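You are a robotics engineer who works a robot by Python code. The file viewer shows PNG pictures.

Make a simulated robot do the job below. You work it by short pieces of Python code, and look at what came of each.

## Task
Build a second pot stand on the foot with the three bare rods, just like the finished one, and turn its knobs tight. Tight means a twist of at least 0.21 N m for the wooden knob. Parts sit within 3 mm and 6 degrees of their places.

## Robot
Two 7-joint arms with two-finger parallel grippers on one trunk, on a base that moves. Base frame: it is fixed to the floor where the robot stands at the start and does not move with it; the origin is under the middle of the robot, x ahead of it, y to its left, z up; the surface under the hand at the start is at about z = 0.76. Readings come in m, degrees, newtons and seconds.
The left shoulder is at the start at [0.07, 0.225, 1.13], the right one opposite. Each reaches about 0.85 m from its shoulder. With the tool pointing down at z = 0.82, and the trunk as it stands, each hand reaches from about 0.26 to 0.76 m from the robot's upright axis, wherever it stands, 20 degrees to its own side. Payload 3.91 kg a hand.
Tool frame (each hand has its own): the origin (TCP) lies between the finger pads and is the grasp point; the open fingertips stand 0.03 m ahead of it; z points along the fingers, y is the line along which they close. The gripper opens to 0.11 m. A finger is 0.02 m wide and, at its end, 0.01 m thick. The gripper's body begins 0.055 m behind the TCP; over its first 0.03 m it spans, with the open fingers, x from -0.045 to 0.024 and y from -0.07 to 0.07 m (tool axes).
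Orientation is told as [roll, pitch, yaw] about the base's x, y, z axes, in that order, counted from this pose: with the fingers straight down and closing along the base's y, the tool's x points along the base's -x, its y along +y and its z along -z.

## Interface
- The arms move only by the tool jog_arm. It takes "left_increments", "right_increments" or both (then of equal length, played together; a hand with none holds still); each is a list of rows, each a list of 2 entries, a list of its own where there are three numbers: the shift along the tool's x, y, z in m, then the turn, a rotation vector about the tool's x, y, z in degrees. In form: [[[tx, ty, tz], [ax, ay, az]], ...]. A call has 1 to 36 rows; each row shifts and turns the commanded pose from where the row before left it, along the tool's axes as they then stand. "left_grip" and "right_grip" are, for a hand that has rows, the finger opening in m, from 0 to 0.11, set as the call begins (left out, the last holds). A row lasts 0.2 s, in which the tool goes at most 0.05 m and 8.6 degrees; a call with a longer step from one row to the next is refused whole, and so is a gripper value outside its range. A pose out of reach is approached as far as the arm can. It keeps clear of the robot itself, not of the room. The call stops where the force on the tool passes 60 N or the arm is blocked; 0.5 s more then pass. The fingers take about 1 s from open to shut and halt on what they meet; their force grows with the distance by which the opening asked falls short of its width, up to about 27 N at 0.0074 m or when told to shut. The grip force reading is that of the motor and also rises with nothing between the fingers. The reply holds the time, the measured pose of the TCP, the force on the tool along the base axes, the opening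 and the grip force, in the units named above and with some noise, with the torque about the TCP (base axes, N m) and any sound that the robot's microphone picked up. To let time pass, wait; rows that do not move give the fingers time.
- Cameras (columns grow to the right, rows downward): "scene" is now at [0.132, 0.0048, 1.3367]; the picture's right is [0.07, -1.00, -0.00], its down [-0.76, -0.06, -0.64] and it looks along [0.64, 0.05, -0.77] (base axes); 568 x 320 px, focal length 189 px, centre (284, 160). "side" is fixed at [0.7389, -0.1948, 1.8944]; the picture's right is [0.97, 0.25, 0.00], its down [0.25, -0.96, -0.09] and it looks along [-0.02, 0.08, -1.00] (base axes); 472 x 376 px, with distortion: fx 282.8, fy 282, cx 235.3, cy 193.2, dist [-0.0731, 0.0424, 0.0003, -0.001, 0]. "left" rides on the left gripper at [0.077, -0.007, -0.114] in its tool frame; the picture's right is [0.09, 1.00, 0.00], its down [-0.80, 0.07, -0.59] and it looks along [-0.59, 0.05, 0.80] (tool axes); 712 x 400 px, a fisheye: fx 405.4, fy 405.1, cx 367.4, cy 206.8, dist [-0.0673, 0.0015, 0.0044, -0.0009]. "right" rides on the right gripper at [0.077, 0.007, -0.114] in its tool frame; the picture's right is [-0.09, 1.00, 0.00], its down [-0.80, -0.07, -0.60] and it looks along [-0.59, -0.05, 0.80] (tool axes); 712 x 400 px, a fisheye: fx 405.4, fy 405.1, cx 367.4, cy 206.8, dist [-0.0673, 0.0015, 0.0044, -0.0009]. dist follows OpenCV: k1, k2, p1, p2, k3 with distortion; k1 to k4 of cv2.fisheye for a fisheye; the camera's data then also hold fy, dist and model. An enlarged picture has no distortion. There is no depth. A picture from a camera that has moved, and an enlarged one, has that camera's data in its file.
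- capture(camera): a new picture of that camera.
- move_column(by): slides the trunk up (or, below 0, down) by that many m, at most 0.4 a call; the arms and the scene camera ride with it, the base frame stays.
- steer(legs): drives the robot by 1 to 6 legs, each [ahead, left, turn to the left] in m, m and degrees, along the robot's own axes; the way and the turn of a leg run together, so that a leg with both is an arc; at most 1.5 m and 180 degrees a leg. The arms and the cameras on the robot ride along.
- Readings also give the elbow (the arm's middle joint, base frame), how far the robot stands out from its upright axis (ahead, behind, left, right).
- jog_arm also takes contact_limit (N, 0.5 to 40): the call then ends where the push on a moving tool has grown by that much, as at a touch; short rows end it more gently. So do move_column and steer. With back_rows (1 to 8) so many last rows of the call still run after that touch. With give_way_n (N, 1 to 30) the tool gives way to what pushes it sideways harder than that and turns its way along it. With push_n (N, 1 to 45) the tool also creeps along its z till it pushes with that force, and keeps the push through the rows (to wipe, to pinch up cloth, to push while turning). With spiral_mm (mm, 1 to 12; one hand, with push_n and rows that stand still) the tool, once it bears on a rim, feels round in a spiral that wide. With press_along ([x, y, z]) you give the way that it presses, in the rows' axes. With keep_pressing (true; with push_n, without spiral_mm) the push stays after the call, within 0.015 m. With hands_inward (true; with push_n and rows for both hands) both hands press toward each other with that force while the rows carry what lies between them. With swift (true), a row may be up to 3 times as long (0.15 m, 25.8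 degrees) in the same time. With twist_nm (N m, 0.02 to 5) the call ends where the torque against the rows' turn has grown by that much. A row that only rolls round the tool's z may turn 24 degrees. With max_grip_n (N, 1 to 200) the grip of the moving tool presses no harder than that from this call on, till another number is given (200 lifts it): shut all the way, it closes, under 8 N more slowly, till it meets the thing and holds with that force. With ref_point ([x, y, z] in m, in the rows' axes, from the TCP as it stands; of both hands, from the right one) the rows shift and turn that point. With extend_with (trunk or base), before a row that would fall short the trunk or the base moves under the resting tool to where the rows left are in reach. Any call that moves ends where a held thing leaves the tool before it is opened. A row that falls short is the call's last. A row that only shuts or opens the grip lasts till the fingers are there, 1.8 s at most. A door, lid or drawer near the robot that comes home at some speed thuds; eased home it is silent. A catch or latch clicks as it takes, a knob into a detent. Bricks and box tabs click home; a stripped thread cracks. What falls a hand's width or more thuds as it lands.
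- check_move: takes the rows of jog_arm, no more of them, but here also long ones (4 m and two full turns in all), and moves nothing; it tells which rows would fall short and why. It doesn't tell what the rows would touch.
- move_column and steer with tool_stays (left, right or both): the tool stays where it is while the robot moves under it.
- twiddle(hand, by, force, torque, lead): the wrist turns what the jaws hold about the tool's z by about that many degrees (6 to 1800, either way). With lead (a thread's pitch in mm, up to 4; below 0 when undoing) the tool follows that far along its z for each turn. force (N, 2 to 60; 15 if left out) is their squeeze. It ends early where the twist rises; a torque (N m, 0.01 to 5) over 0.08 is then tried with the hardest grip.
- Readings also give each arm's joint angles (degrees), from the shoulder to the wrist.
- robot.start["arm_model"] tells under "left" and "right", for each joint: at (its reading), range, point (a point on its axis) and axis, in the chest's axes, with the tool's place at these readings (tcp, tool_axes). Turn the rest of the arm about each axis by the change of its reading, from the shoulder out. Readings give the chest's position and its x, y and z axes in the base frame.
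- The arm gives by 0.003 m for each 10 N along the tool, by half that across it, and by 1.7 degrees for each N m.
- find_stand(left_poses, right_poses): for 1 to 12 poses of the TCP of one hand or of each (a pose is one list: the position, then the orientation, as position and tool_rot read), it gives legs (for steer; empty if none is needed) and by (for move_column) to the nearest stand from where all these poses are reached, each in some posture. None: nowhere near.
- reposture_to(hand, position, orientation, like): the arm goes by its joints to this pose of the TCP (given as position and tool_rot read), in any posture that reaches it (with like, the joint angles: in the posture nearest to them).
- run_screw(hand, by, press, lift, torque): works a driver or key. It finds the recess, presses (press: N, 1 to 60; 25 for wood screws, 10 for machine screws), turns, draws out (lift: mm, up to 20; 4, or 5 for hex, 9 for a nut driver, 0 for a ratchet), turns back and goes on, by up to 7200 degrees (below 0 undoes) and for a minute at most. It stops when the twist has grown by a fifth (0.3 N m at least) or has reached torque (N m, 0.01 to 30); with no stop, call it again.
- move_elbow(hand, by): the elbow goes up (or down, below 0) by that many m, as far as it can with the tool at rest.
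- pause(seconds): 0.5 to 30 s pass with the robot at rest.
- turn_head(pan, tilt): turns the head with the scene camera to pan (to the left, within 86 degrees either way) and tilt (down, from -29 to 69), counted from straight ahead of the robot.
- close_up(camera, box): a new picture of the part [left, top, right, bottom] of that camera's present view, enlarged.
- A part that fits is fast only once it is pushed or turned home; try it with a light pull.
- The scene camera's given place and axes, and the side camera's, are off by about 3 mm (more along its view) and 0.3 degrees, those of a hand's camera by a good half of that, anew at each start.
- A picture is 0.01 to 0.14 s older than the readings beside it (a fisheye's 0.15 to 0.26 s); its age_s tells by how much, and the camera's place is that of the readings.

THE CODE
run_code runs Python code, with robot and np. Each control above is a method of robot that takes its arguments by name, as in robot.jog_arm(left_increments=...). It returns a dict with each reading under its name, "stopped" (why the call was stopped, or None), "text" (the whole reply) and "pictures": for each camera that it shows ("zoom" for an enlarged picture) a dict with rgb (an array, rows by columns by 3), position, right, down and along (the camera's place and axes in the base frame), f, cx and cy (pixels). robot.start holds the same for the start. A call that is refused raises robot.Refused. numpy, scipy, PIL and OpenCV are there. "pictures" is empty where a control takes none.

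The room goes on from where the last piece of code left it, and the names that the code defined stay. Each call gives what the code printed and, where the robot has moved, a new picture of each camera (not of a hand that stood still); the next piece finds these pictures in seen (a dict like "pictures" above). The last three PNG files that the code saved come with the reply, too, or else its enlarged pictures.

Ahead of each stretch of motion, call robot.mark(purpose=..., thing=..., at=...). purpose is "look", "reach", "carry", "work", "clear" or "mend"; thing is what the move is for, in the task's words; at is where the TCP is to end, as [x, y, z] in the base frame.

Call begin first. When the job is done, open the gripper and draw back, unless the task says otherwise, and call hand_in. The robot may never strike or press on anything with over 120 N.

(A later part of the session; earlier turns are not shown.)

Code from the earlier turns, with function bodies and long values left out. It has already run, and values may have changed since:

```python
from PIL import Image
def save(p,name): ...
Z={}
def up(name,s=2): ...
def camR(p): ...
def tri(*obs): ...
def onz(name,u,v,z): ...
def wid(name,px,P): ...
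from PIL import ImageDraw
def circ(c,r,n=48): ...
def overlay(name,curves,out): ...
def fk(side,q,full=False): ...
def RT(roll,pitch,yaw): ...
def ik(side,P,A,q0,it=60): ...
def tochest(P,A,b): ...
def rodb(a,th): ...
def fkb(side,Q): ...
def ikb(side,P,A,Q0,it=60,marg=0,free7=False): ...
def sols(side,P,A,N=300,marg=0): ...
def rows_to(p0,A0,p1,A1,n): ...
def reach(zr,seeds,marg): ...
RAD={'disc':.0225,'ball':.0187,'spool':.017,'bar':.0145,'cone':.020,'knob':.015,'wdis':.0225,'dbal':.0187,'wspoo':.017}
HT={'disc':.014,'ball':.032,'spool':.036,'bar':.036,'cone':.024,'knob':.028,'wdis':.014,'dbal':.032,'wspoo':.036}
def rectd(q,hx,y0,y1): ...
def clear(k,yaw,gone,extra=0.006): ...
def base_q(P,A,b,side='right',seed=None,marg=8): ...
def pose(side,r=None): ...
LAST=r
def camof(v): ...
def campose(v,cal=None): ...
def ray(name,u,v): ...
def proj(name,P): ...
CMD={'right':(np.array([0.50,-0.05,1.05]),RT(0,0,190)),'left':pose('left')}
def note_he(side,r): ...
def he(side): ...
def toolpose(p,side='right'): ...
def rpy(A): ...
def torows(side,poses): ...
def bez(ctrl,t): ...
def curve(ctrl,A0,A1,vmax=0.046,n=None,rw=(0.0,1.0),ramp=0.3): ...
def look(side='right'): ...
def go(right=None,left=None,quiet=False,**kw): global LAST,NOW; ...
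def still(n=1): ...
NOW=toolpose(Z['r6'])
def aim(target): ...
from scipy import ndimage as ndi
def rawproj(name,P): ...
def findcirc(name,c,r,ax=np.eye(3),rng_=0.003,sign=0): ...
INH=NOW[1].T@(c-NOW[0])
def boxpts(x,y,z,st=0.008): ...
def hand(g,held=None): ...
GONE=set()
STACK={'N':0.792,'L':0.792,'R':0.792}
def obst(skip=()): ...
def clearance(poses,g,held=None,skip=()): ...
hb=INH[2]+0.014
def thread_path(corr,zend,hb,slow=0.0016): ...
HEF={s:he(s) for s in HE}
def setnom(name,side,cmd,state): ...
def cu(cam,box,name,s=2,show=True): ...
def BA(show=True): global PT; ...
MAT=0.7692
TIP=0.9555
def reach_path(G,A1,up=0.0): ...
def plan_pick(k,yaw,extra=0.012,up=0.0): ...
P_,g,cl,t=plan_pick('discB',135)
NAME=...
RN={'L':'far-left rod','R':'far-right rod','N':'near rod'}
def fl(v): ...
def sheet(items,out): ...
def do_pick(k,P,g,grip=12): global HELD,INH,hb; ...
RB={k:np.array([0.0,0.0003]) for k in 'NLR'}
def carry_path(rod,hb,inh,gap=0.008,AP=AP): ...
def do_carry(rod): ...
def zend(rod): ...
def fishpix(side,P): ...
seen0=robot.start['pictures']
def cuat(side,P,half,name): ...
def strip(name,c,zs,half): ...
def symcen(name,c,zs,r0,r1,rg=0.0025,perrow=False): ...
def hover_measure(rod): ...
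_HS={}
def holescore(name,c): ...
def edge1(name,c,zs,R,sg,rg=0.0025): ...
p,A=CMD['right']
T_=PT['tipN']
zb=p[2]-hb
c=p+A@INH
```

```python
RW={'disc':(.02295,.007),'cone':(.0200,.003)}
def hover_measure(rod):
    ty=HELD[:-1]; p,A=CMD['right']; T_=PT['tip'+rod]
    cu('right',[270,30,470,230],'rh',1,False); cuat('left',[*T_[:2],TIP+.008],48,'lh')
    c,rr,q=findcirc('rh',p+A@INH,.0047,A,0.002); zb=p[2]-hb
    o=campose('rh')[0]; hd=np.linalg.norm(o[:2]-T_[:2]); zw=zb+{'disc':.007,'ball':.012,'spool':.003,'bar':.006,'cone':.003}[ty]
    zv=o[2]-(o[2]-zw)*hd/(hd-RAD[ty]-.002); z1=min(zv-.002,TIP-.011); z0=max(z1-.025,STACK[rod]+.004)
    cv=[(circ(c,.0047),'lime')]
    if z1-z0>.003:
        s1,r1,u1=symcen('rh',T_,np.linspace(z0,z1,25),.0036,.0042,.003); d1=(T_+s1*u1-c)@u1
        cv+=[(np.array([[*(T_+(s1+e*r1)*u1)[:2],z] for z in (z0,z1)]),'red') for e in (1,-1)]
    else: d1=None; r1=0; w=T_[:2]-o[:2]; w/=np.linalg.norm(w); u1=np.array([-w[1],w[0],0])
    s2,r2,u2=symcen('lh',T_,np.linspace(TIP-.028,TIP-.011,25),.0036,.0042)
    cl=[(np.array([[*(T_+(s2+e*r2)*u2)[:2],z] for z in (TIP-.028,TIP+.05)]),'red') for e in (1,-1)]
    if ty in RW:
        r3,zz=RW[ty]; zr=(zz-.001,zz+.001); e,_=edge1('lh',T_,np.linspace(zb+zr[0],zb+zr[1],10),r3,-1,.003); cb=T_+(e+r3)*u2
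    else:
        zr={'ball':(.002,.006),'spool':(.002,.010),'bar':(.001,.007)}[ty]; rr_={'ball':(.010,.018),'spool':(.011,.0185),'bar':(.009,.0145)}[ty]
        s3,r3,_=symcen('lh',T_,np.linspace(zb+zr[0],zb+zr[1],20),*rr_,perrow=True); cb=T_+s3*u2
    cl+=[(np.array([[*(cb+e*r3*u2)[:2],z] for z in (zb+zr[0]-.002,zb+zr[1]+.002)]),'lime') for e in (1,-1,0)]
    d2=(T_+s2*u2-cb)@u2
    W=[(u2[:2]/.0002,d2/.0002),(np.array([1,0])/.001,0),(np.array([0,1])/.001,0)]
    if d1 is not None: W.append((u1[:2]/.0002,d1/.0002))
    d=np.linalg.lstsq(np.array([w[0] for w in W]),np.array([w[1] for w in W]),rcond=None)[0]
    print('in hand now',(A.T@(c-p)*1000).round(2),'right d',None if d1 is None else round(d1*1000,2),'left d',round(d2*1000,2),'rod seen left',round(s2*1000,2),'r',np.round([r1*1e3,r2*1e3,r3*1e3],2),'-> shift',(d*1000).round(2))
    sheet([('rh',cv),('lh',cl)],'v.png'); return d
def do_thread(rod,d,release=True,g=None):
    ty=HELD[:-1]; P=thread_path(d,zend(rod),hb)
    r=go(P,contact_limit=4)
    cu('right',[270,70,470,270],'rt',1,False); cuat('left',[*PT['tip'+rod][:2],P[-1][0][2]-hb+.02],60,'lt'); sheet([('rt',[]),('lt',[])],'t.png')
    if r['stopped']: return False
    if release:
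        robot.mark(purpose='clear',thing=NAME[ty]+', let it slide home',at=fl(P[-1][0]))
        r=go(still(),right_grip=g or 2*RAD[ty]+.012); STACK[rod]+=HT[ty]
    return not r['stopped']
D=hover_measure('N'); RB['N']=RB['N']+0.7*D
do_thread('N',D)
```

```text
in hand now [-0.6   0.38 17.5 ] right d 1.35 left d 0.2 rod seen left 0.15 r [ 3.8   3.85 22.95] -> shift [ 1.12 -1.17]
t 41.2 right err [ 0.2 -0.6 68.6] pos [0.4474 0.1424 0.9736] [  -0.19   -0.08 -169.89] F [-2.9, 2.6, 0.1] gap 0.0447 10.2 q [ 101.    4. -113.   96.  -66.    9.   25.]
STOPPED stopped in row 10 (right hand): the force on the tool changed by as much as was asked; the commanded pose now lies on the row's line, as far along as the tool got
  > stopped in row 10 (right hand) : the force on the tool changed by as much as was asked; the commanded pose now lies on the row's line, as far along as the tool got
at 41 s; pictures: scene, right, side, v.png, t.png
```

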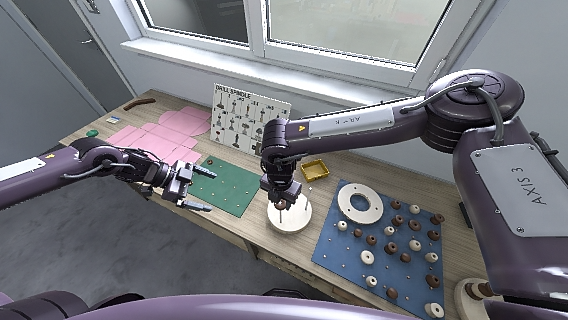

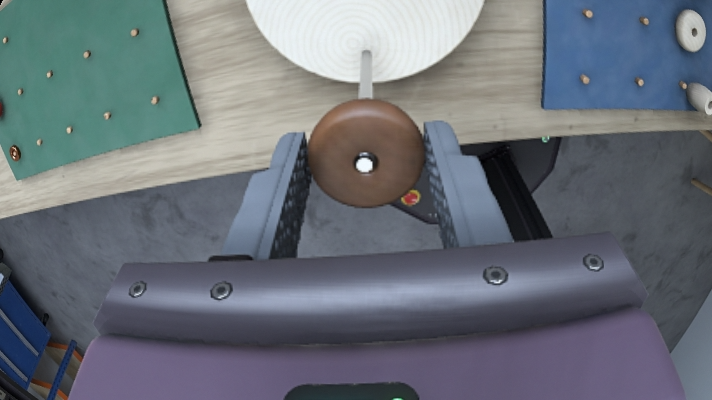

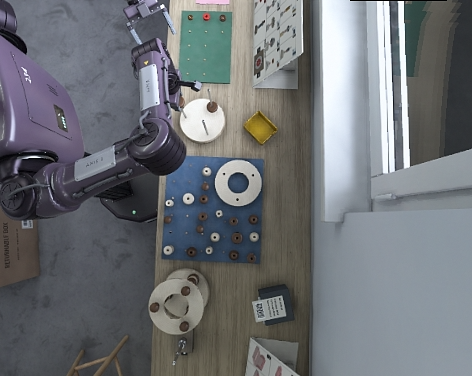

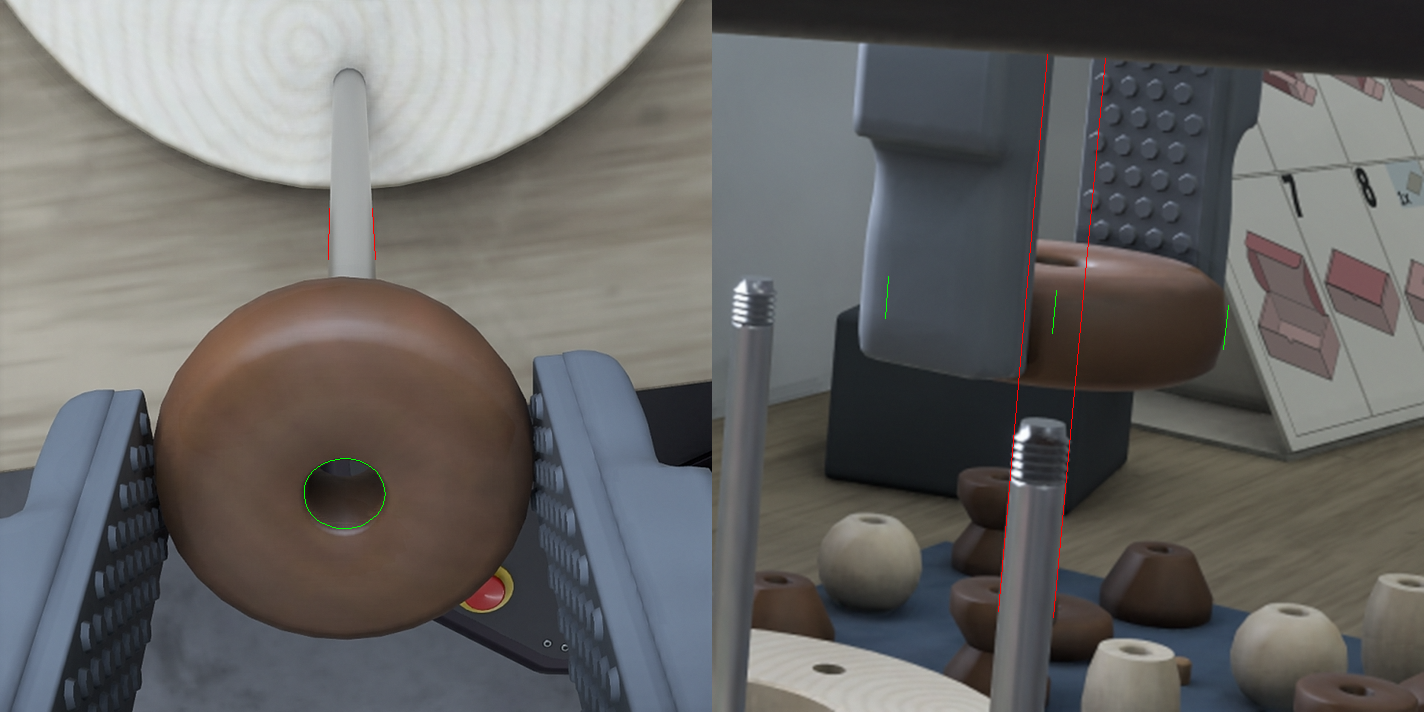

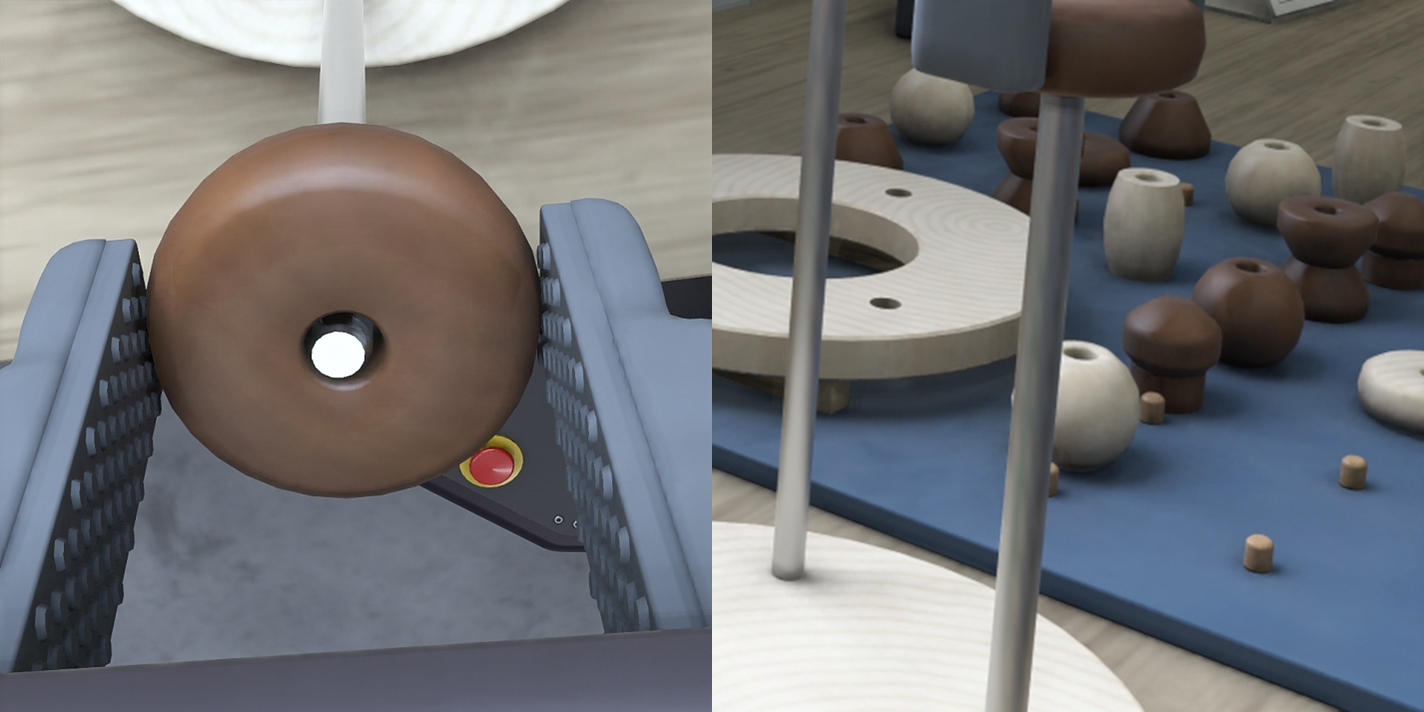

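```python
print(LAST['right_position'],NOW[0])
p,A=CMD['right']; z=(LAST['right_position'][2]+NOW[0][2])/2
CMD['right']=(np.array([p[0],p[1],z]),A); RB['N']=np.zeros(2); RB['L']=np.array([.0002,.0005]); RB['R']=np.array([0.0001,0.0002])
ERR=[]
_go=go
def go(right=None,left=None,**kw):
    r=_go(right,left,**kw)
    if right:
        if r['stopped']:
            m=(np.array(r['right_position'])+NOW[0])/2; pts=np.array([q for q,_ in right]); i=np.argmin(np.linalg.norm(pts-m,axis=1))
            j=i-1 if i>0 else i+1; j=min(j,len(pts)-1); w=pts[j]-pts[i]; f=(m-pts[i])@w/max(w@w,1e-12)
            CMD['right']=(pts[i]+f*w,right[i][1]); ERR.clear(); print('CMD reset',CMD['right'][0].round(4))
        else: ERR.append((np.array(r['right_position'])+NOW[0])/2-CMD['right'][0])
    return r
robot.mark(purpose='carry',thing='dark disc bead onto the near rod',at=fl([p[0]-.0011,p[1]+.0009,zend('N')]))
do_thread('N',np.array([-.0011,.0009])); print(np.round(np.array(ERR)*1000,1))
```

```text
[0.4474, 0.1442, 0.9734] [0.4474109  0.14244675 0.97358129]
t 44.5 right err [ 0.5 -1.1  0.2] pos [0.4466 0.1429 0.9052] [  -0.13   -0.02 -169.95] F [-0.6, -0.5, -0.4] gap 0.0447 9.9 q [  93.    1. -118.   89.  -61.    3.   22.]
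t 45.2 right err [ 0.7 -1.   0.5] pos [0.4468 0.143  0.9055] [  -0.05   -0.05 -169.96] F [-0.2, -0.1, 1.0] gap 0.0582 0.0 q [  93.    1. -118.   89.  -62.    4.   22.]
  > left_mean force : [-0.43, 0.2, -0.06]
  > right_mean force : [-0.48, -0.01, -0.24]
[[ 0.7 -0.6 -0.2]
 [ 0.9 -0.6 -0. ]]
at 45 s; pictures: scene, right, side, t.png
```

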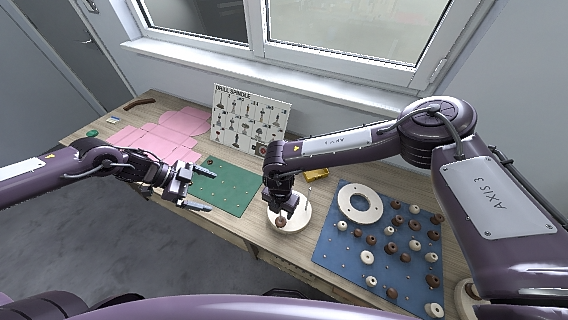

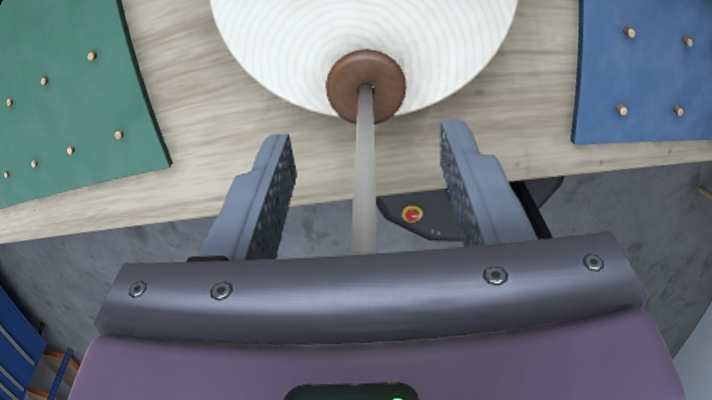

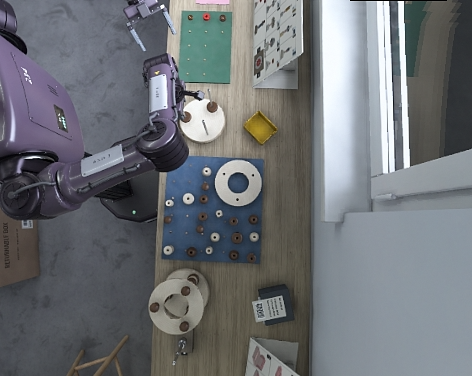

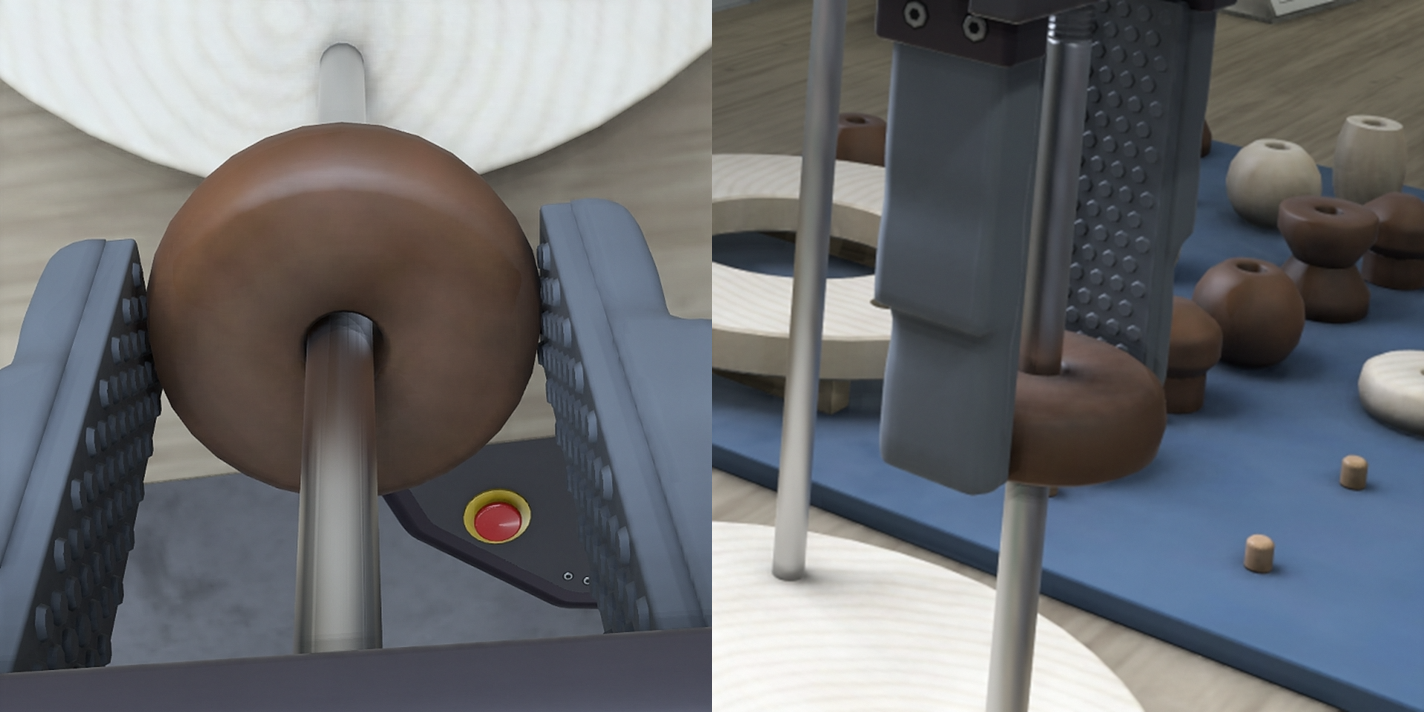

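```python
RB={'N':np.array([-.0002,.0004]),'L':np.array([.0003,.0008]),'R':np.array([.0001,.0005])}
_cp=carry_path
def carry_path(rod,hb,inh,gap=0.013,AP=AP):
    P=_cp(rod,hb,inh,gap,AP); E,A=P[-1]
    return P+[(E-[0,0,dz],A) for dz in (.0035,.006,.008)]
def cycle_pick(k,yaw,extra=0.012,minc=4):
    P,g,cl,t=plan_pick(k,yaw,extra)
    if t!='every row is in reach' or cl[0][1]<minc: print('NOT RUN'); return False
    return do_pick(k,P,g)
if cycle_pick('discC',145) and do_carry('R'): D=hover_measure('R')
```

```text
discC 21 [('rodN', 6), ('ballC', 11), ('coneB', 14), ('coneC', 30)] every row is in reach
t 50.6 right err [ 1.2 -1.9 -0.2] pos [ 0.7677 -0.2755  0.8005] [ -0.13  -0.16 145.07] F [0.0, 0.4, 0.7] gap 0.0582 0.0 q [  80.   60. -125.   70.  -46.    9.   -7.]
t 52.0 right err [ 0.4 -2.  -0.1] pos [ 0.7669 -0.2756  0.8006] [ -0.01  -0.32 145.  ] F [1.0, 0.1, -0.1] gap 0.0444 10.4 q [  80.   60. -125.   69.  -47.   10.   -7.]
  > left_mean force : [-0.09, 0.0, -0.3]
  > right_mean force : [0.15, 0.11, 0.06]
in hand [-0.04  0.35 17.5 ] 4.68 0.72
20 [('rodR', 5), ('ballC', 13), ('coneB', 16), ('spoolB', 27)] every row is in reach
t 57.1 right err [-1.1 -0.4 -1.3] pos [0.5487 0.097  0.9907] [   0.13    0.14 -169.9 ] F [-0.1, 0.6, 0.5] gap 0.0442 10.1 q [ 102.   19. -114.   95.  -69.   10.    9.]
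in hand now [ 0.03  0.24 17.5 ] right d 1.45 left d 1.85 rod seen left -0.1 r [ 3.7   3.8  22.95] -> shift [ 3.34 -0.98]
at 57 s; pictures: scene, right, side, v.png
```

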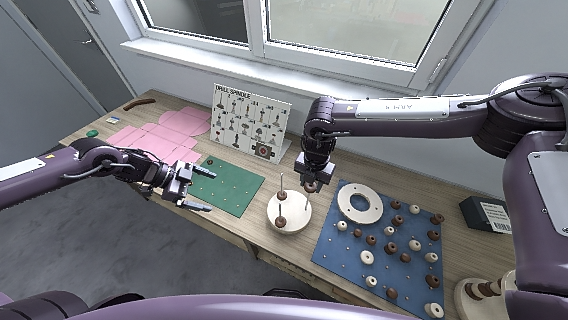

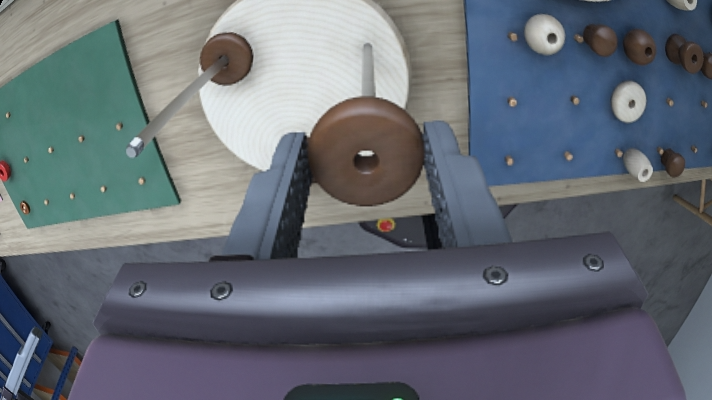

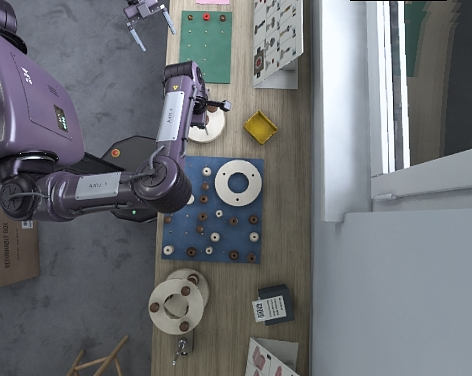

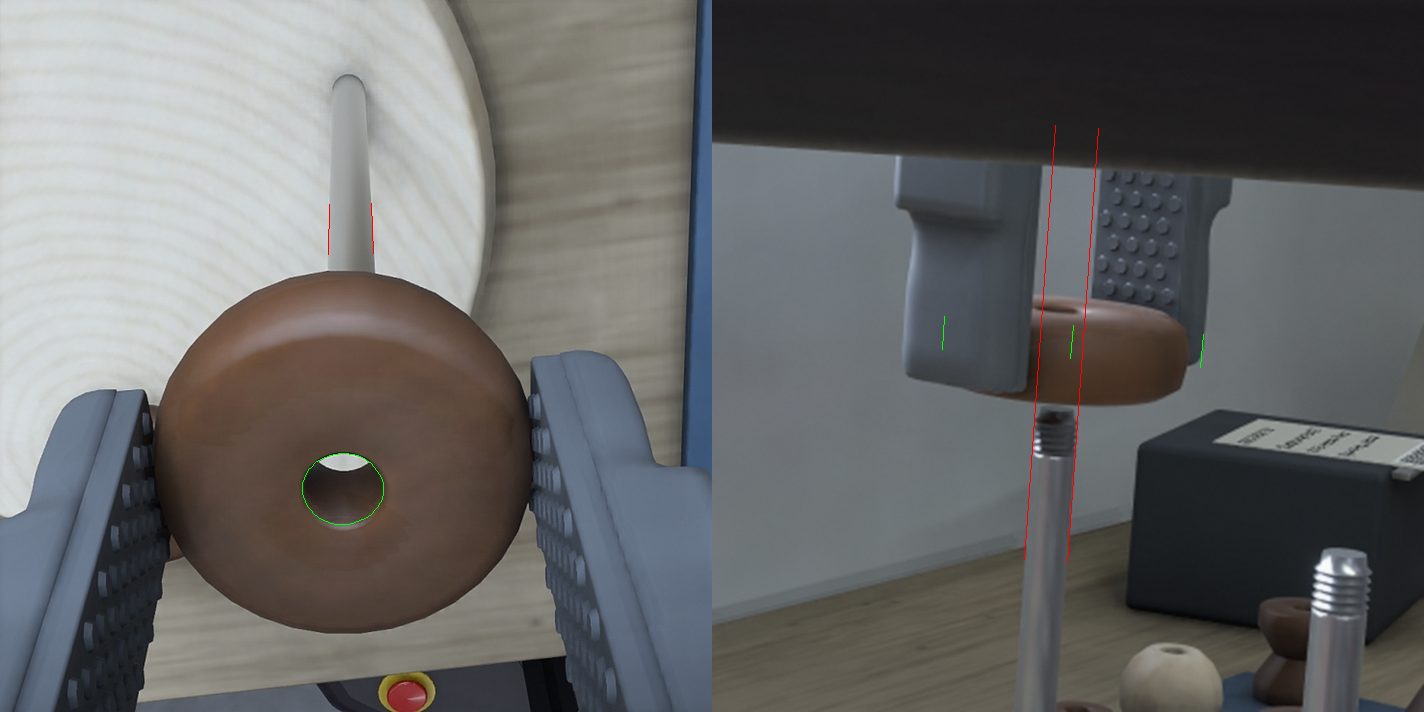

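```python
def edge1(name,c,zs,R,sg,rg=0.0025):
    o=campose(name)[0]; w=np.array(c[:2])-o[:2]; w/=np.linalg.norm(w); u=np.array([-w[1],w[0],0])
    ss=np.arange(R-rg-.001,R+rg+.001,0.00005); P=np.array([c[0],c[1],0])+sg*ss[None,:,None]*u+np.array(zs)[:,None,None]*[0,0,1]
    uv=rawproj(name,P.reshape(-1,3)); im=np.asarray(Z[name]['rgb']).astype(float); f=im[...,0]-im[...,2]
    S=ndi.map_coordinates(f,[uv[:,1]-.5,uv[:,0]-.5],order=1,mode='nearest').reshape(len(zs),-1).mean(0)
    g=-ndi.gaussian_filter1d(S,4,order=1); return sg*ss[np.argmax(g)],u
D=hover_measure('R')
for i in range(2):
    r=robot.pause(seconds=0.6); LAST=r; print(r['time'],np.round((np.array(r['right_position'])-CMD['right'][0])*1000,1),r['chest position'],r['right_joint angles'])
    D=hover_measure('R')
```

```text
in hand now [ 0.03  0.29 17.5 ] right d 1.4 left d -0.5 rod seen left -0.15 r [ 3.7   3.8  22.95] -> shift [ 0.54 -1.29]
57.7 [-0.5 -0.4 -0.9] [0.127, -0.116, 1.2975] [102.5, 18.7, -114.0, 95.0, -69.2, 9.8, 9.3]
in hand now [ 0.03  0.25 17.5 ] right d 0.19 left d 0.25 rod seen left -0.1 r [ 3.7   3.8  22.95] -> shift [ 0.45 -0.13]
58.3 [-0.5 -0.4 -1. ] [0.127, -0.116, 1.2975] [102.5, 18.7, -114.0, 95.0, -69.2, 9.8, 9.3]
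in hand now [ 0.03  0.25 17.5 ] right d 0.19 left d 0.3 rod seen left -0.1 r [ 3.7   3.8  22.95] -> shift [ 0.51 -0.12]
at 58 s; pictures: scene, side, v.png
```

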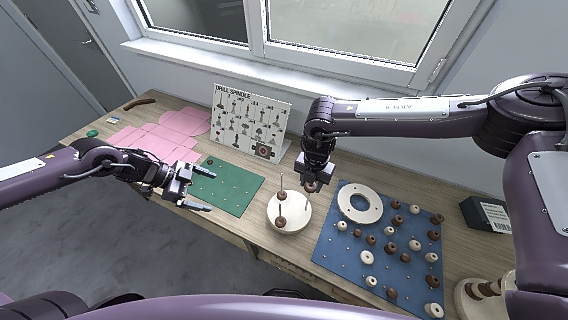

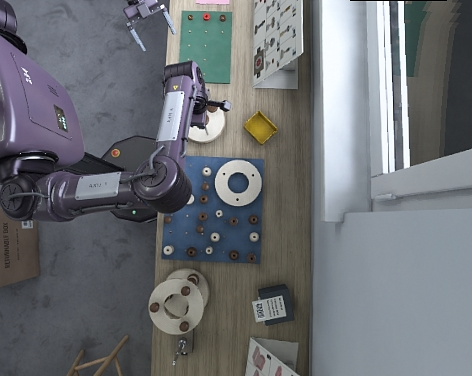

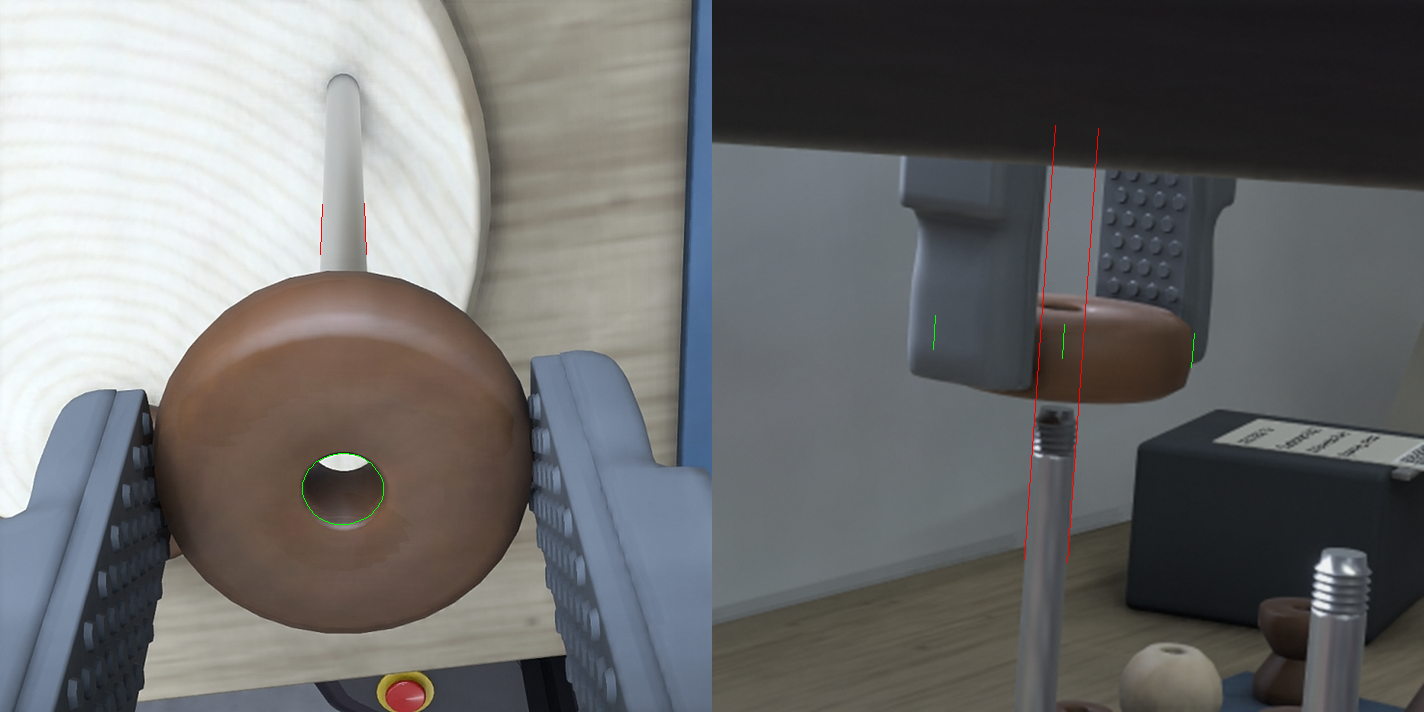

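```python
def settle():
    global LAST
    LAST=robot.pause(seconds=0.5)
RB['R']=RB['R']+0.5*D
if do_thread('R',D):
    if cycle_pick('ballA',145) and do_carry('L'):
        settle(); D=hover_measure('L')
```

```text
t 62.7 right err [ 0.3 -1.4 -0.5] pos [0.5506 0.0959 0.9045] [   0.14    0.1  -169.78] F [-0.3, -0.9, 0.2] gap 0.0442 10.3 q [  93.   16. -119.   88.  -62.    3.    6.]
t 63.7 right err [ 0.3 -1.3 -0. ] pos [0.5506 0.0959 0.905 ] [   0.21    0.07 -169.77] F [-0.2, -0.5, 0.2] gap 0.0582 0.1 q [  93.   16. -119.   88.  -62.    3.    6.]
  > left_mean force : [-0.15, -0.2, 0.19]
  > right_mean force : [-0.42, -0.12, -0.14]
ballA 15 [('rodR', 6), ('ring', 17), ('knobC', 17), ('rodL', 38)] every row is in reach
t 67.2 right err [ 0.  -1.3 -0.8] pos [ 0.5846 -0.0518  0.8064] [  0.15  -0.15 145.06] F [-0.1, -0.2, 0.0] gap 0.0492 0.1 q [  82.   38. -125.   95.  -51.  -10.   34.]
t 69.2 right err [ 0.7  0.3 -0.2] pos [ 0.5852 -0.0503  0.807 ] [  0.19   0.13 145.11] F [-1.5, -1.4, 3.4] gap 0.0353 10.8 q [  82.   38. -124.   95.  -51.  -10.   34.]
  > left_mean force : [-0.2, 0.03, 0.05]
  > right_mean force : [-0.32, -0.03, 1.07]
in hand [0.38 0.31 6.  ] 4.74 0.54
16 [('rodL', 5), ('knobC', 19), ('ring', 19), ('rodR', 20)] every row is in reach
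t 73.1 right err [-1.1 -0.1 -1.2] pos [0.5371 0.2111 0.9973] [  -0.11    0.11 -170.3 ] F [-0.1, -0.7, -0.3] gap 0.0353 10.7 q [ 102.   -4. -117.   68.  -68.   21.    7.]
in hand now [0.5 0.3 6. ] right d 0.29 left d 0.6 rod seen left -0.05 r [ 3.7   3.7  14.68] -> shift [ 1.11 -0.12]
at 74 s; pictures: scene, right, side, t.png, v.png
```

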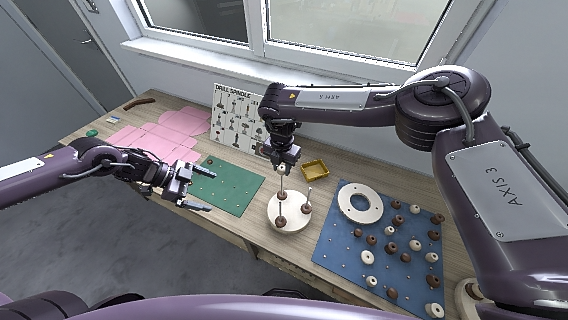

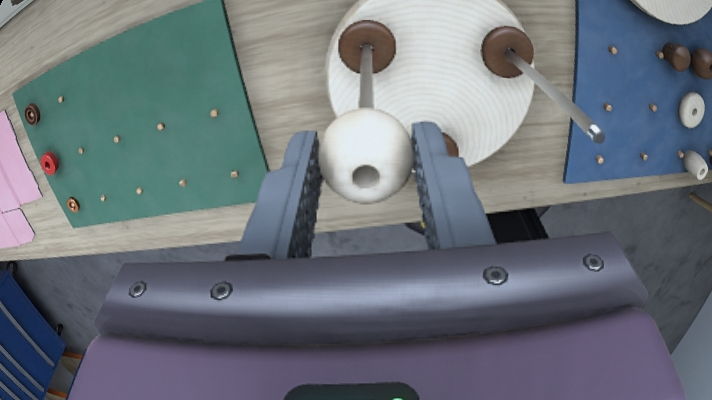

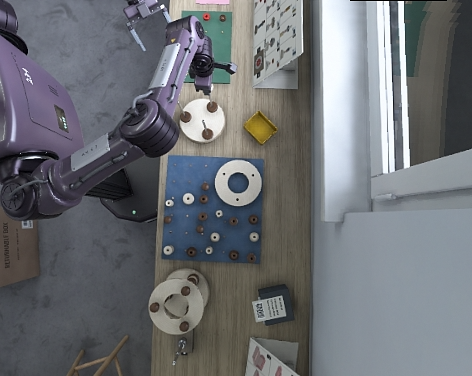

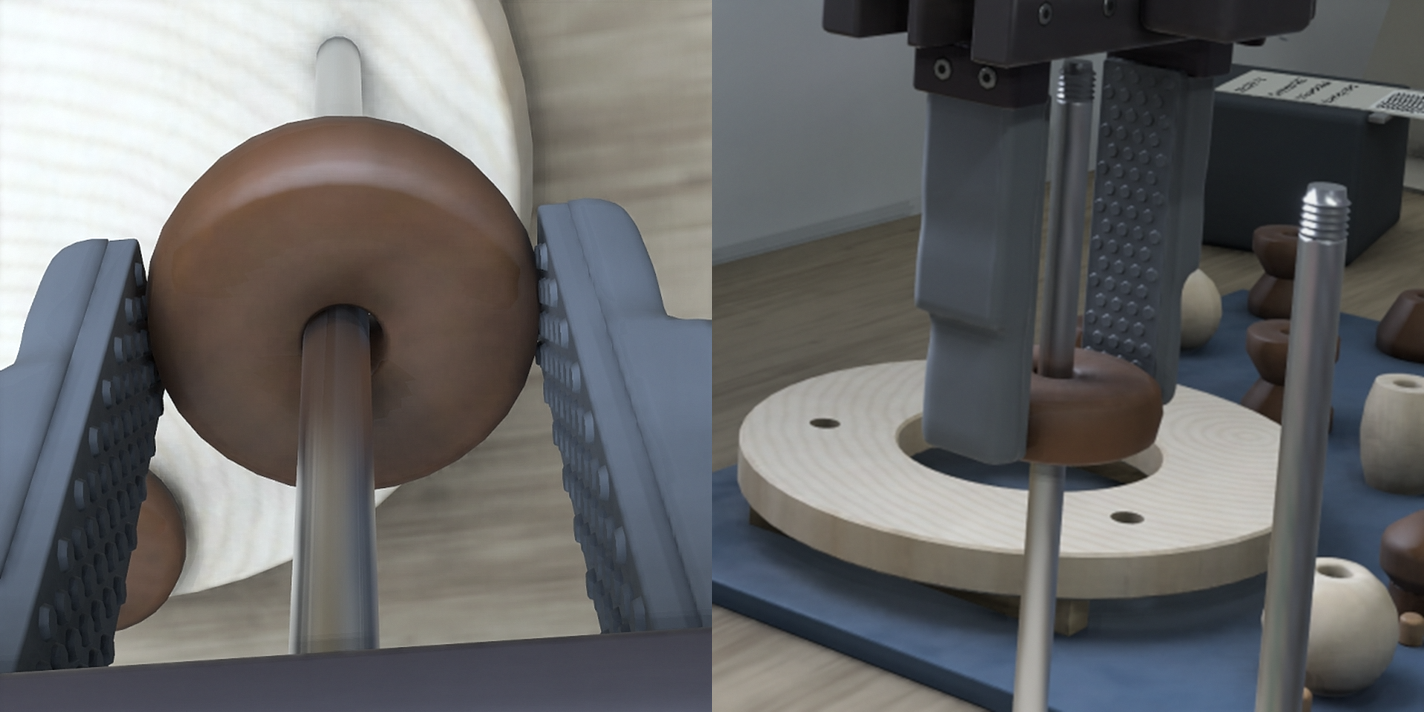

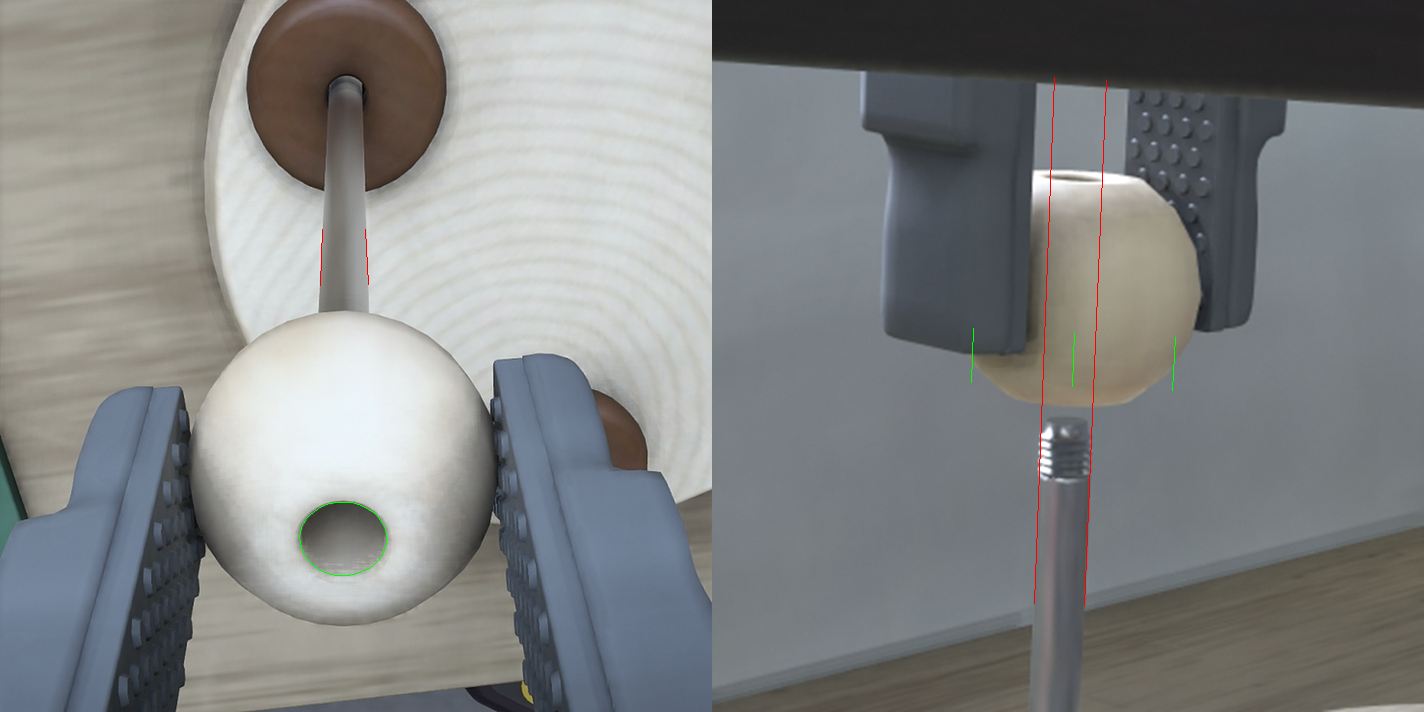

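```python
def thread_path(corr,zend,hb,slow=0.002):
    p0,A0=CMD['right']; zc=TIP+hb; xy=p0[:2]+np.array(corr)
    zs=[]; z=p0[2]
    while z>zend+1e-6:
        dz=z-zc
        st=0.003 if dz>0.0035 else (slow if dz>-0.003 else (0.0035 if dz>-0.006 else 0.005))
        z=max(zend,z-st); zs.append(z)
    return [(np.array([xy[0],xy[1]+0.0005*min(1,max(0,zc-z)/0.05),z]),A0) for z in zs]
def nxt(k,yaw,rod,extra=0.012):
    global D
    if cycle_pick(k,yaw,extra) and do_carry(rod):
        settle(); D=hover_measure(rod); return True
if do_thread('L',np.array([.0007,-.0001])): nxt('ballB',117,'N')
```

```text
t 78.2 right err [0.1 0.3 0.8] pos [0.539  0.2119 0.9058] [   0.02    0.08 -169.98] F [-0.6, -0.6, 0.0] gap 0.0353 11.5 q [  91.   -8. -122.   59.  -62.   17.    4.]
t 79.0 right err [1.2 1.1 0.1] pos [0.5401 0.2128 0.9051] [   0.15   -0.01 -169.93] F [0.4, -0.9, 0.8] gap 0.0494 0.1 q [  91.   -8. -123.   59.  -62.   17.    4.]
  > left_mean force : [0.03, 0.06, 0.05]
  > right_mean force : [-0.58, -0.43, 0.09]
ballB 23 [('rodL', 6), ('knobB', 20), ('barC', 20), ('spoolB', 38)] every row is in reach
t 84.7 right err [ 0.7 -0.7  2. ] pos [ 0.6828 -0.292   0.8092] [  0.19  -0.16 116.94] F [-0.5, -0.5, 1.0] gap 0.0494 0.0 q [  76.   74. -119.   90.  -47.   -4.   22.]
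t 86.1 right err [ 0.5 -0.7  2.1] pos [ 0.6827 -0.2919  0.8093] [  0.06  -0.22 116.95] F [-0.1, -0.4, 0.0] gap 0.0353 10.2 q [  76.   74. -119.   90.  -47.   -4.   22.]
  > left_mean force : [-0.08, 0.09, -0.03]
  > right_mean force : [0.03, 0.16, -0.14]
in hand [0.16 0.29 6.  ] 4.77 0.55
24 [('rodN', 5), ('barC', 20), ('knobB', 23), ('spoolB', 43)] every row is in reach
t 91.8 right err [-0.5 -0.5  0.5] pos [0.4445 0.1436 0.999 ] [  -0.12    0.01 -169.84] F [0.9, 0.7, 0.2] gap 0.0353 11.1 q [ 104.    5. -111.   97.  -68.   11.   26.]
in hand now [0.37 0.31 6.  ] right d 0.01 left d 1.35 rod seen left 0.15 r [ 3.75  3.85 14.85] -> shift [1.5  0.17]
at 92 s; pictures: scene, right, side, t.png, v.png
```

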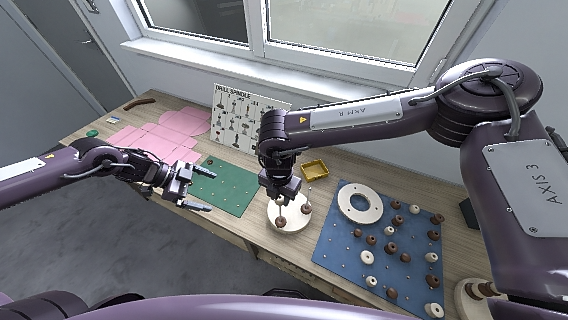

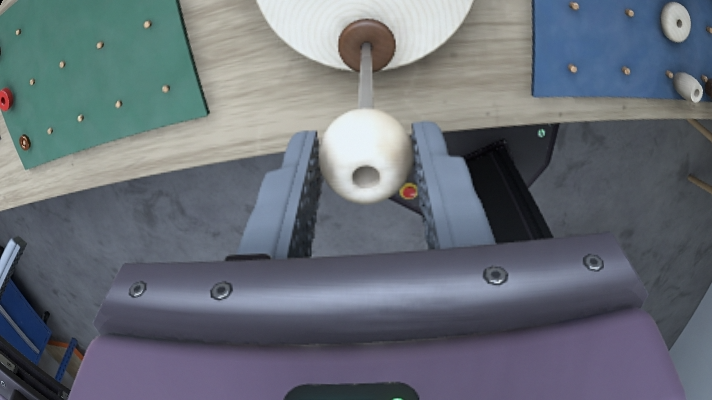

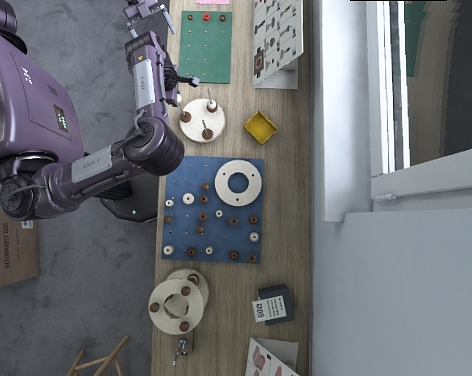

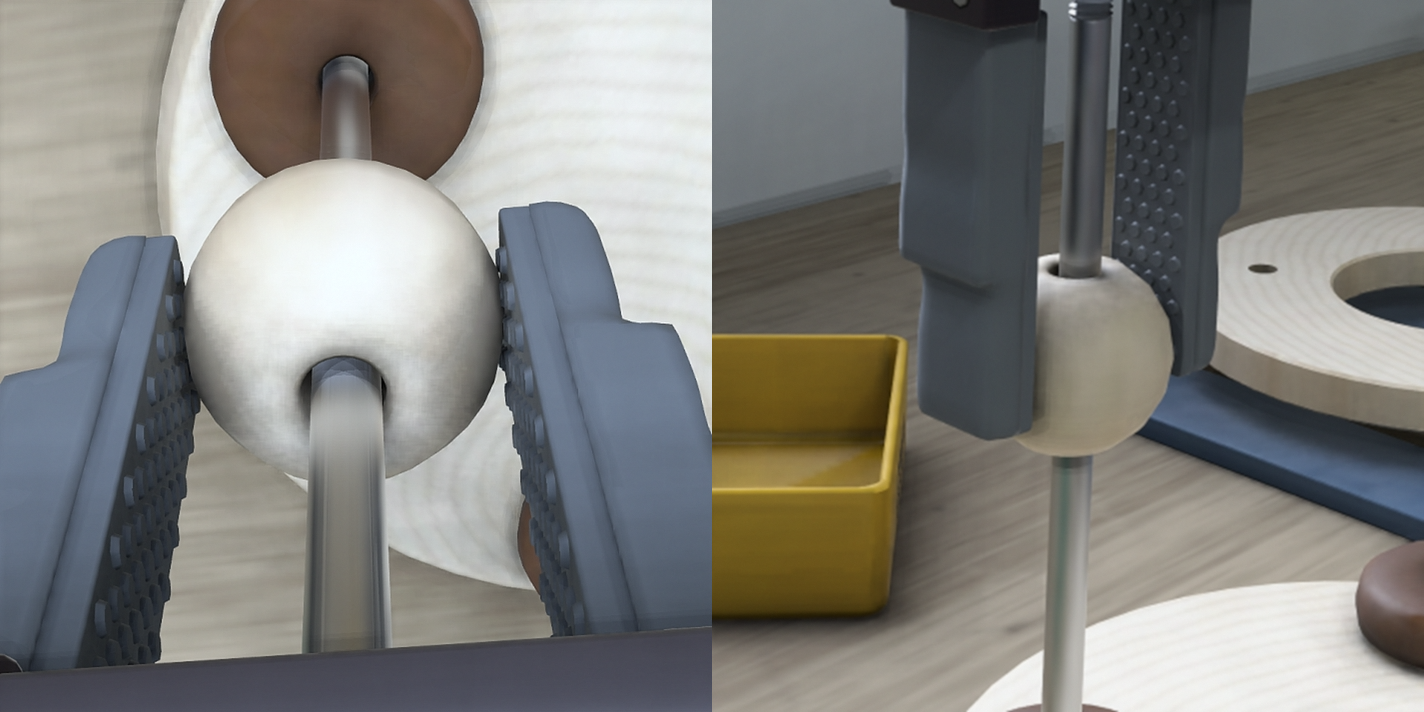

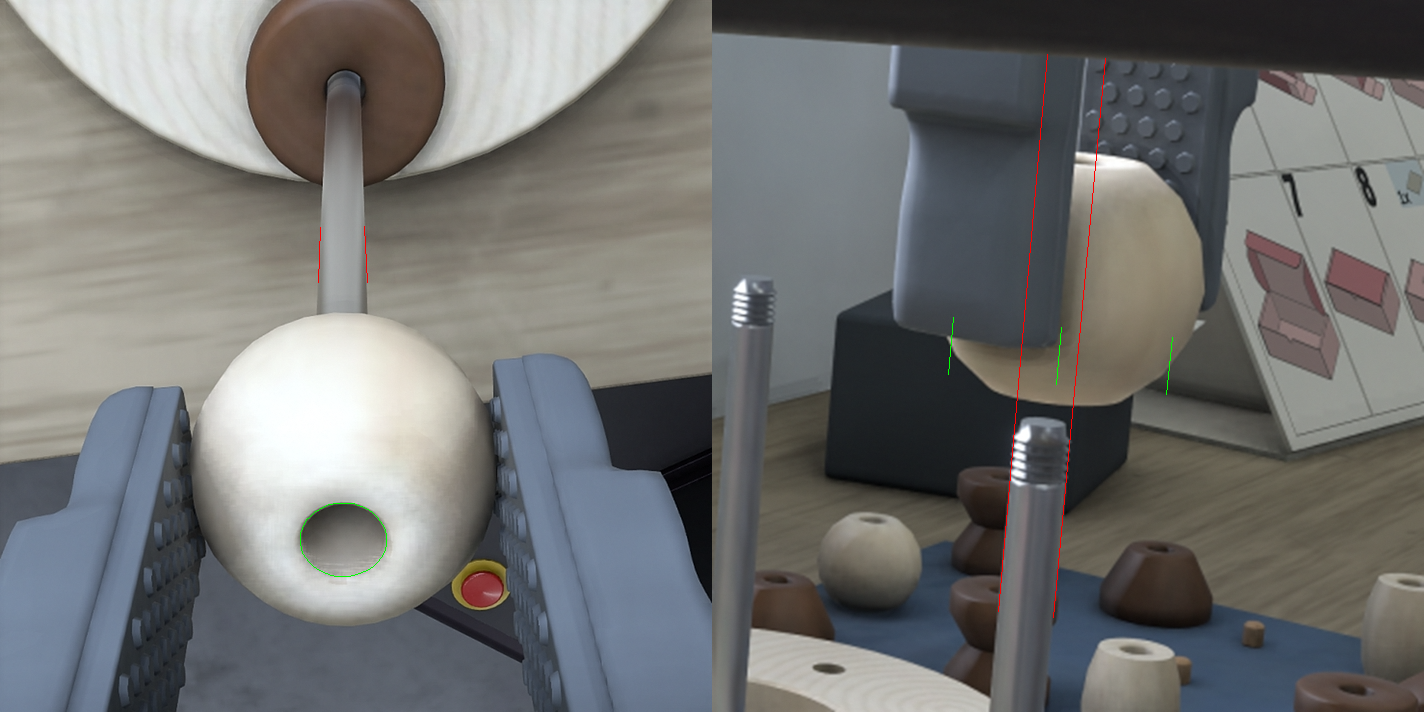

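```python
def thread_path(corr,zend,hb,slow=0.002):
    p0,A0=CMD['right']; zc=TIP+hb; xy=p0[:2]+np.array(corr)
    zs=[]; z=p0[2]
    while z>zend+1e-6:
        dz=z-zc
        st=0.003 if dz>0.0035 else (slow if dz>-0.003 else (0.0035 if dz>-0.006 else 0.005))
        z=max(zend,z-st); zs.append(z)
    return [(np.array([xy[0],xy[1]+0.00025*min(1,max(0,zc-z)/0.05),z]),A0) for z in zs]
def do_pick(k,P,g,grip=12):
    global INH,hb,HELD
    ty=k[:-1]
    robot.mark(purpose='reach',thing=NAME[ty]+' on the mat',at=fl(P[-1][0]))
    r=go(P,right_grip=g)
    if r['stopped']: return False
    r=go(still(),right_grip=0.0,max_grip_n=grip)
    if r['stopped']: return False
    HELD=k; GONE.add(k); p,A=CMD['right']; dz=0.8*np.mean([e[2] for e in ERR[-2:]])
    cu('right',[270,70,470,270],'rp',1,False)
    c,rr,q=findcirc('rp',np.array([*PT[k][:2],MAT+HT[ty]-dz]),.0047)
    INH=A.T@(c-p); hb=INH[2]+HT[ty]; print('in hand',(INH*1000).round(2),round(rr*1000,2),round(q,2),'dz',round(dz*1000,1))
    return True
print(np.round(np.array(ERR)*1000,1)); print(np.mean(ERR,0)*1000)
if do_thread('N',np.array([.0013,.0001])): nxt('ballC',125,'R')
```

```text
[[ 0.7 -0.6 -0.2]
 [ 0.9 -0.6 -0. ]
 [ 0.7 -1.1  0.1]
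 [ 0.1 -1.   0. ]
 [-0.8 -0.4 -1.2]
 [-0.1 -0.9  0. ]
 [-0.  -0.9  0.4]
 [ 0.3 -0.9 -1.3]
 [ 0.5 -0.1 -0.8]
 [-0.8  0.2 -0.9]
 [ 0.2  0.2  0.9]
 [ 1.5  0.9 -0.1]
 [ 0.8 -0.4  1. ]
 [ 0.6 -0.4  1.2]
 [ 0.  -0.5  0.5]]
[ 0.29533031 -0.42808888 -0.02580545]
t 97.1 right err [-0.3 -0.   0. ] pos [0.4459 0.1445 0.905 ] [  -0.1     0.06 -169.93] F [0.6, 0.0, 0.0] gap 0.0353 11.0 q [  94.    1. -119.   90.  -61.    4.   23.]
t 97.9 right err [-0.3  0.1  0.4] pos [0.446  0.1446 0.9054] [  -0.03    0.03 -169.92] F [-0.4, 0.5, 0.3] gap 0.0494 0.1 q [  94.    1. -119.   90.  -61.    4.   23.]
  > left_mean force : [0.05, 0.19, 0.34]
  > right_mean force : [0.12, -0.08, -0.17]
ballC 22 [('rodN', 6), ('coneC', 33), ('stackN', 38), ('coneB', 45)] every row is in reach
t 103.2 right err [-0.7 -1.6  1.4] pos [ 0.8285 -0.2537  0.8086] [ -0.03   0.21 125.16] F [-1.0, 0.0, 0.2] gap 0.0494 0.0 q [  77.   48. -124.   49.  -49.   19.    9.]
t 105.3 right err [-1.3 -1.5 -0.2] pos [ 0.8279 -0.2536  0.807 ] [  0.23   0.22 125.1 ] F [-1.7, 0.1, 0.1] gap 0.0357 10.5 q [  77.   48. -124.   48.  -50.   20.    9.]
  > left_mean force : [-0.11, 0.26, 0.04]
  > right_mean force : [0.03, 0.04, 0.0]
in hand [0.76 0.49 6.71] 4.76 0.56 dz 0.7
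22 [('rodR', 5), ('coneC', 28), ('spoolC', 46), ('coneB', 50)] every row is in reach
t 110.6 right err [ 0.  -2.  -0.1] pos [0.5492 0.0953 0.9991] [  -0.23    0.   -169.97] F [0.0, 0.3, -0.3] gap 0.0357 10.5 q [ 104.   19. -114.   96.  -69.   11.   10.]
in hand now [0.98 0.43 6.71] right d -0.86 left d 1.85 rod seen left -0.1 r [ 3.75  3.8  14.58] -> shift [1.48 1.02]
at 111 s; pictures: scene, right, side, t.png, v.png
```

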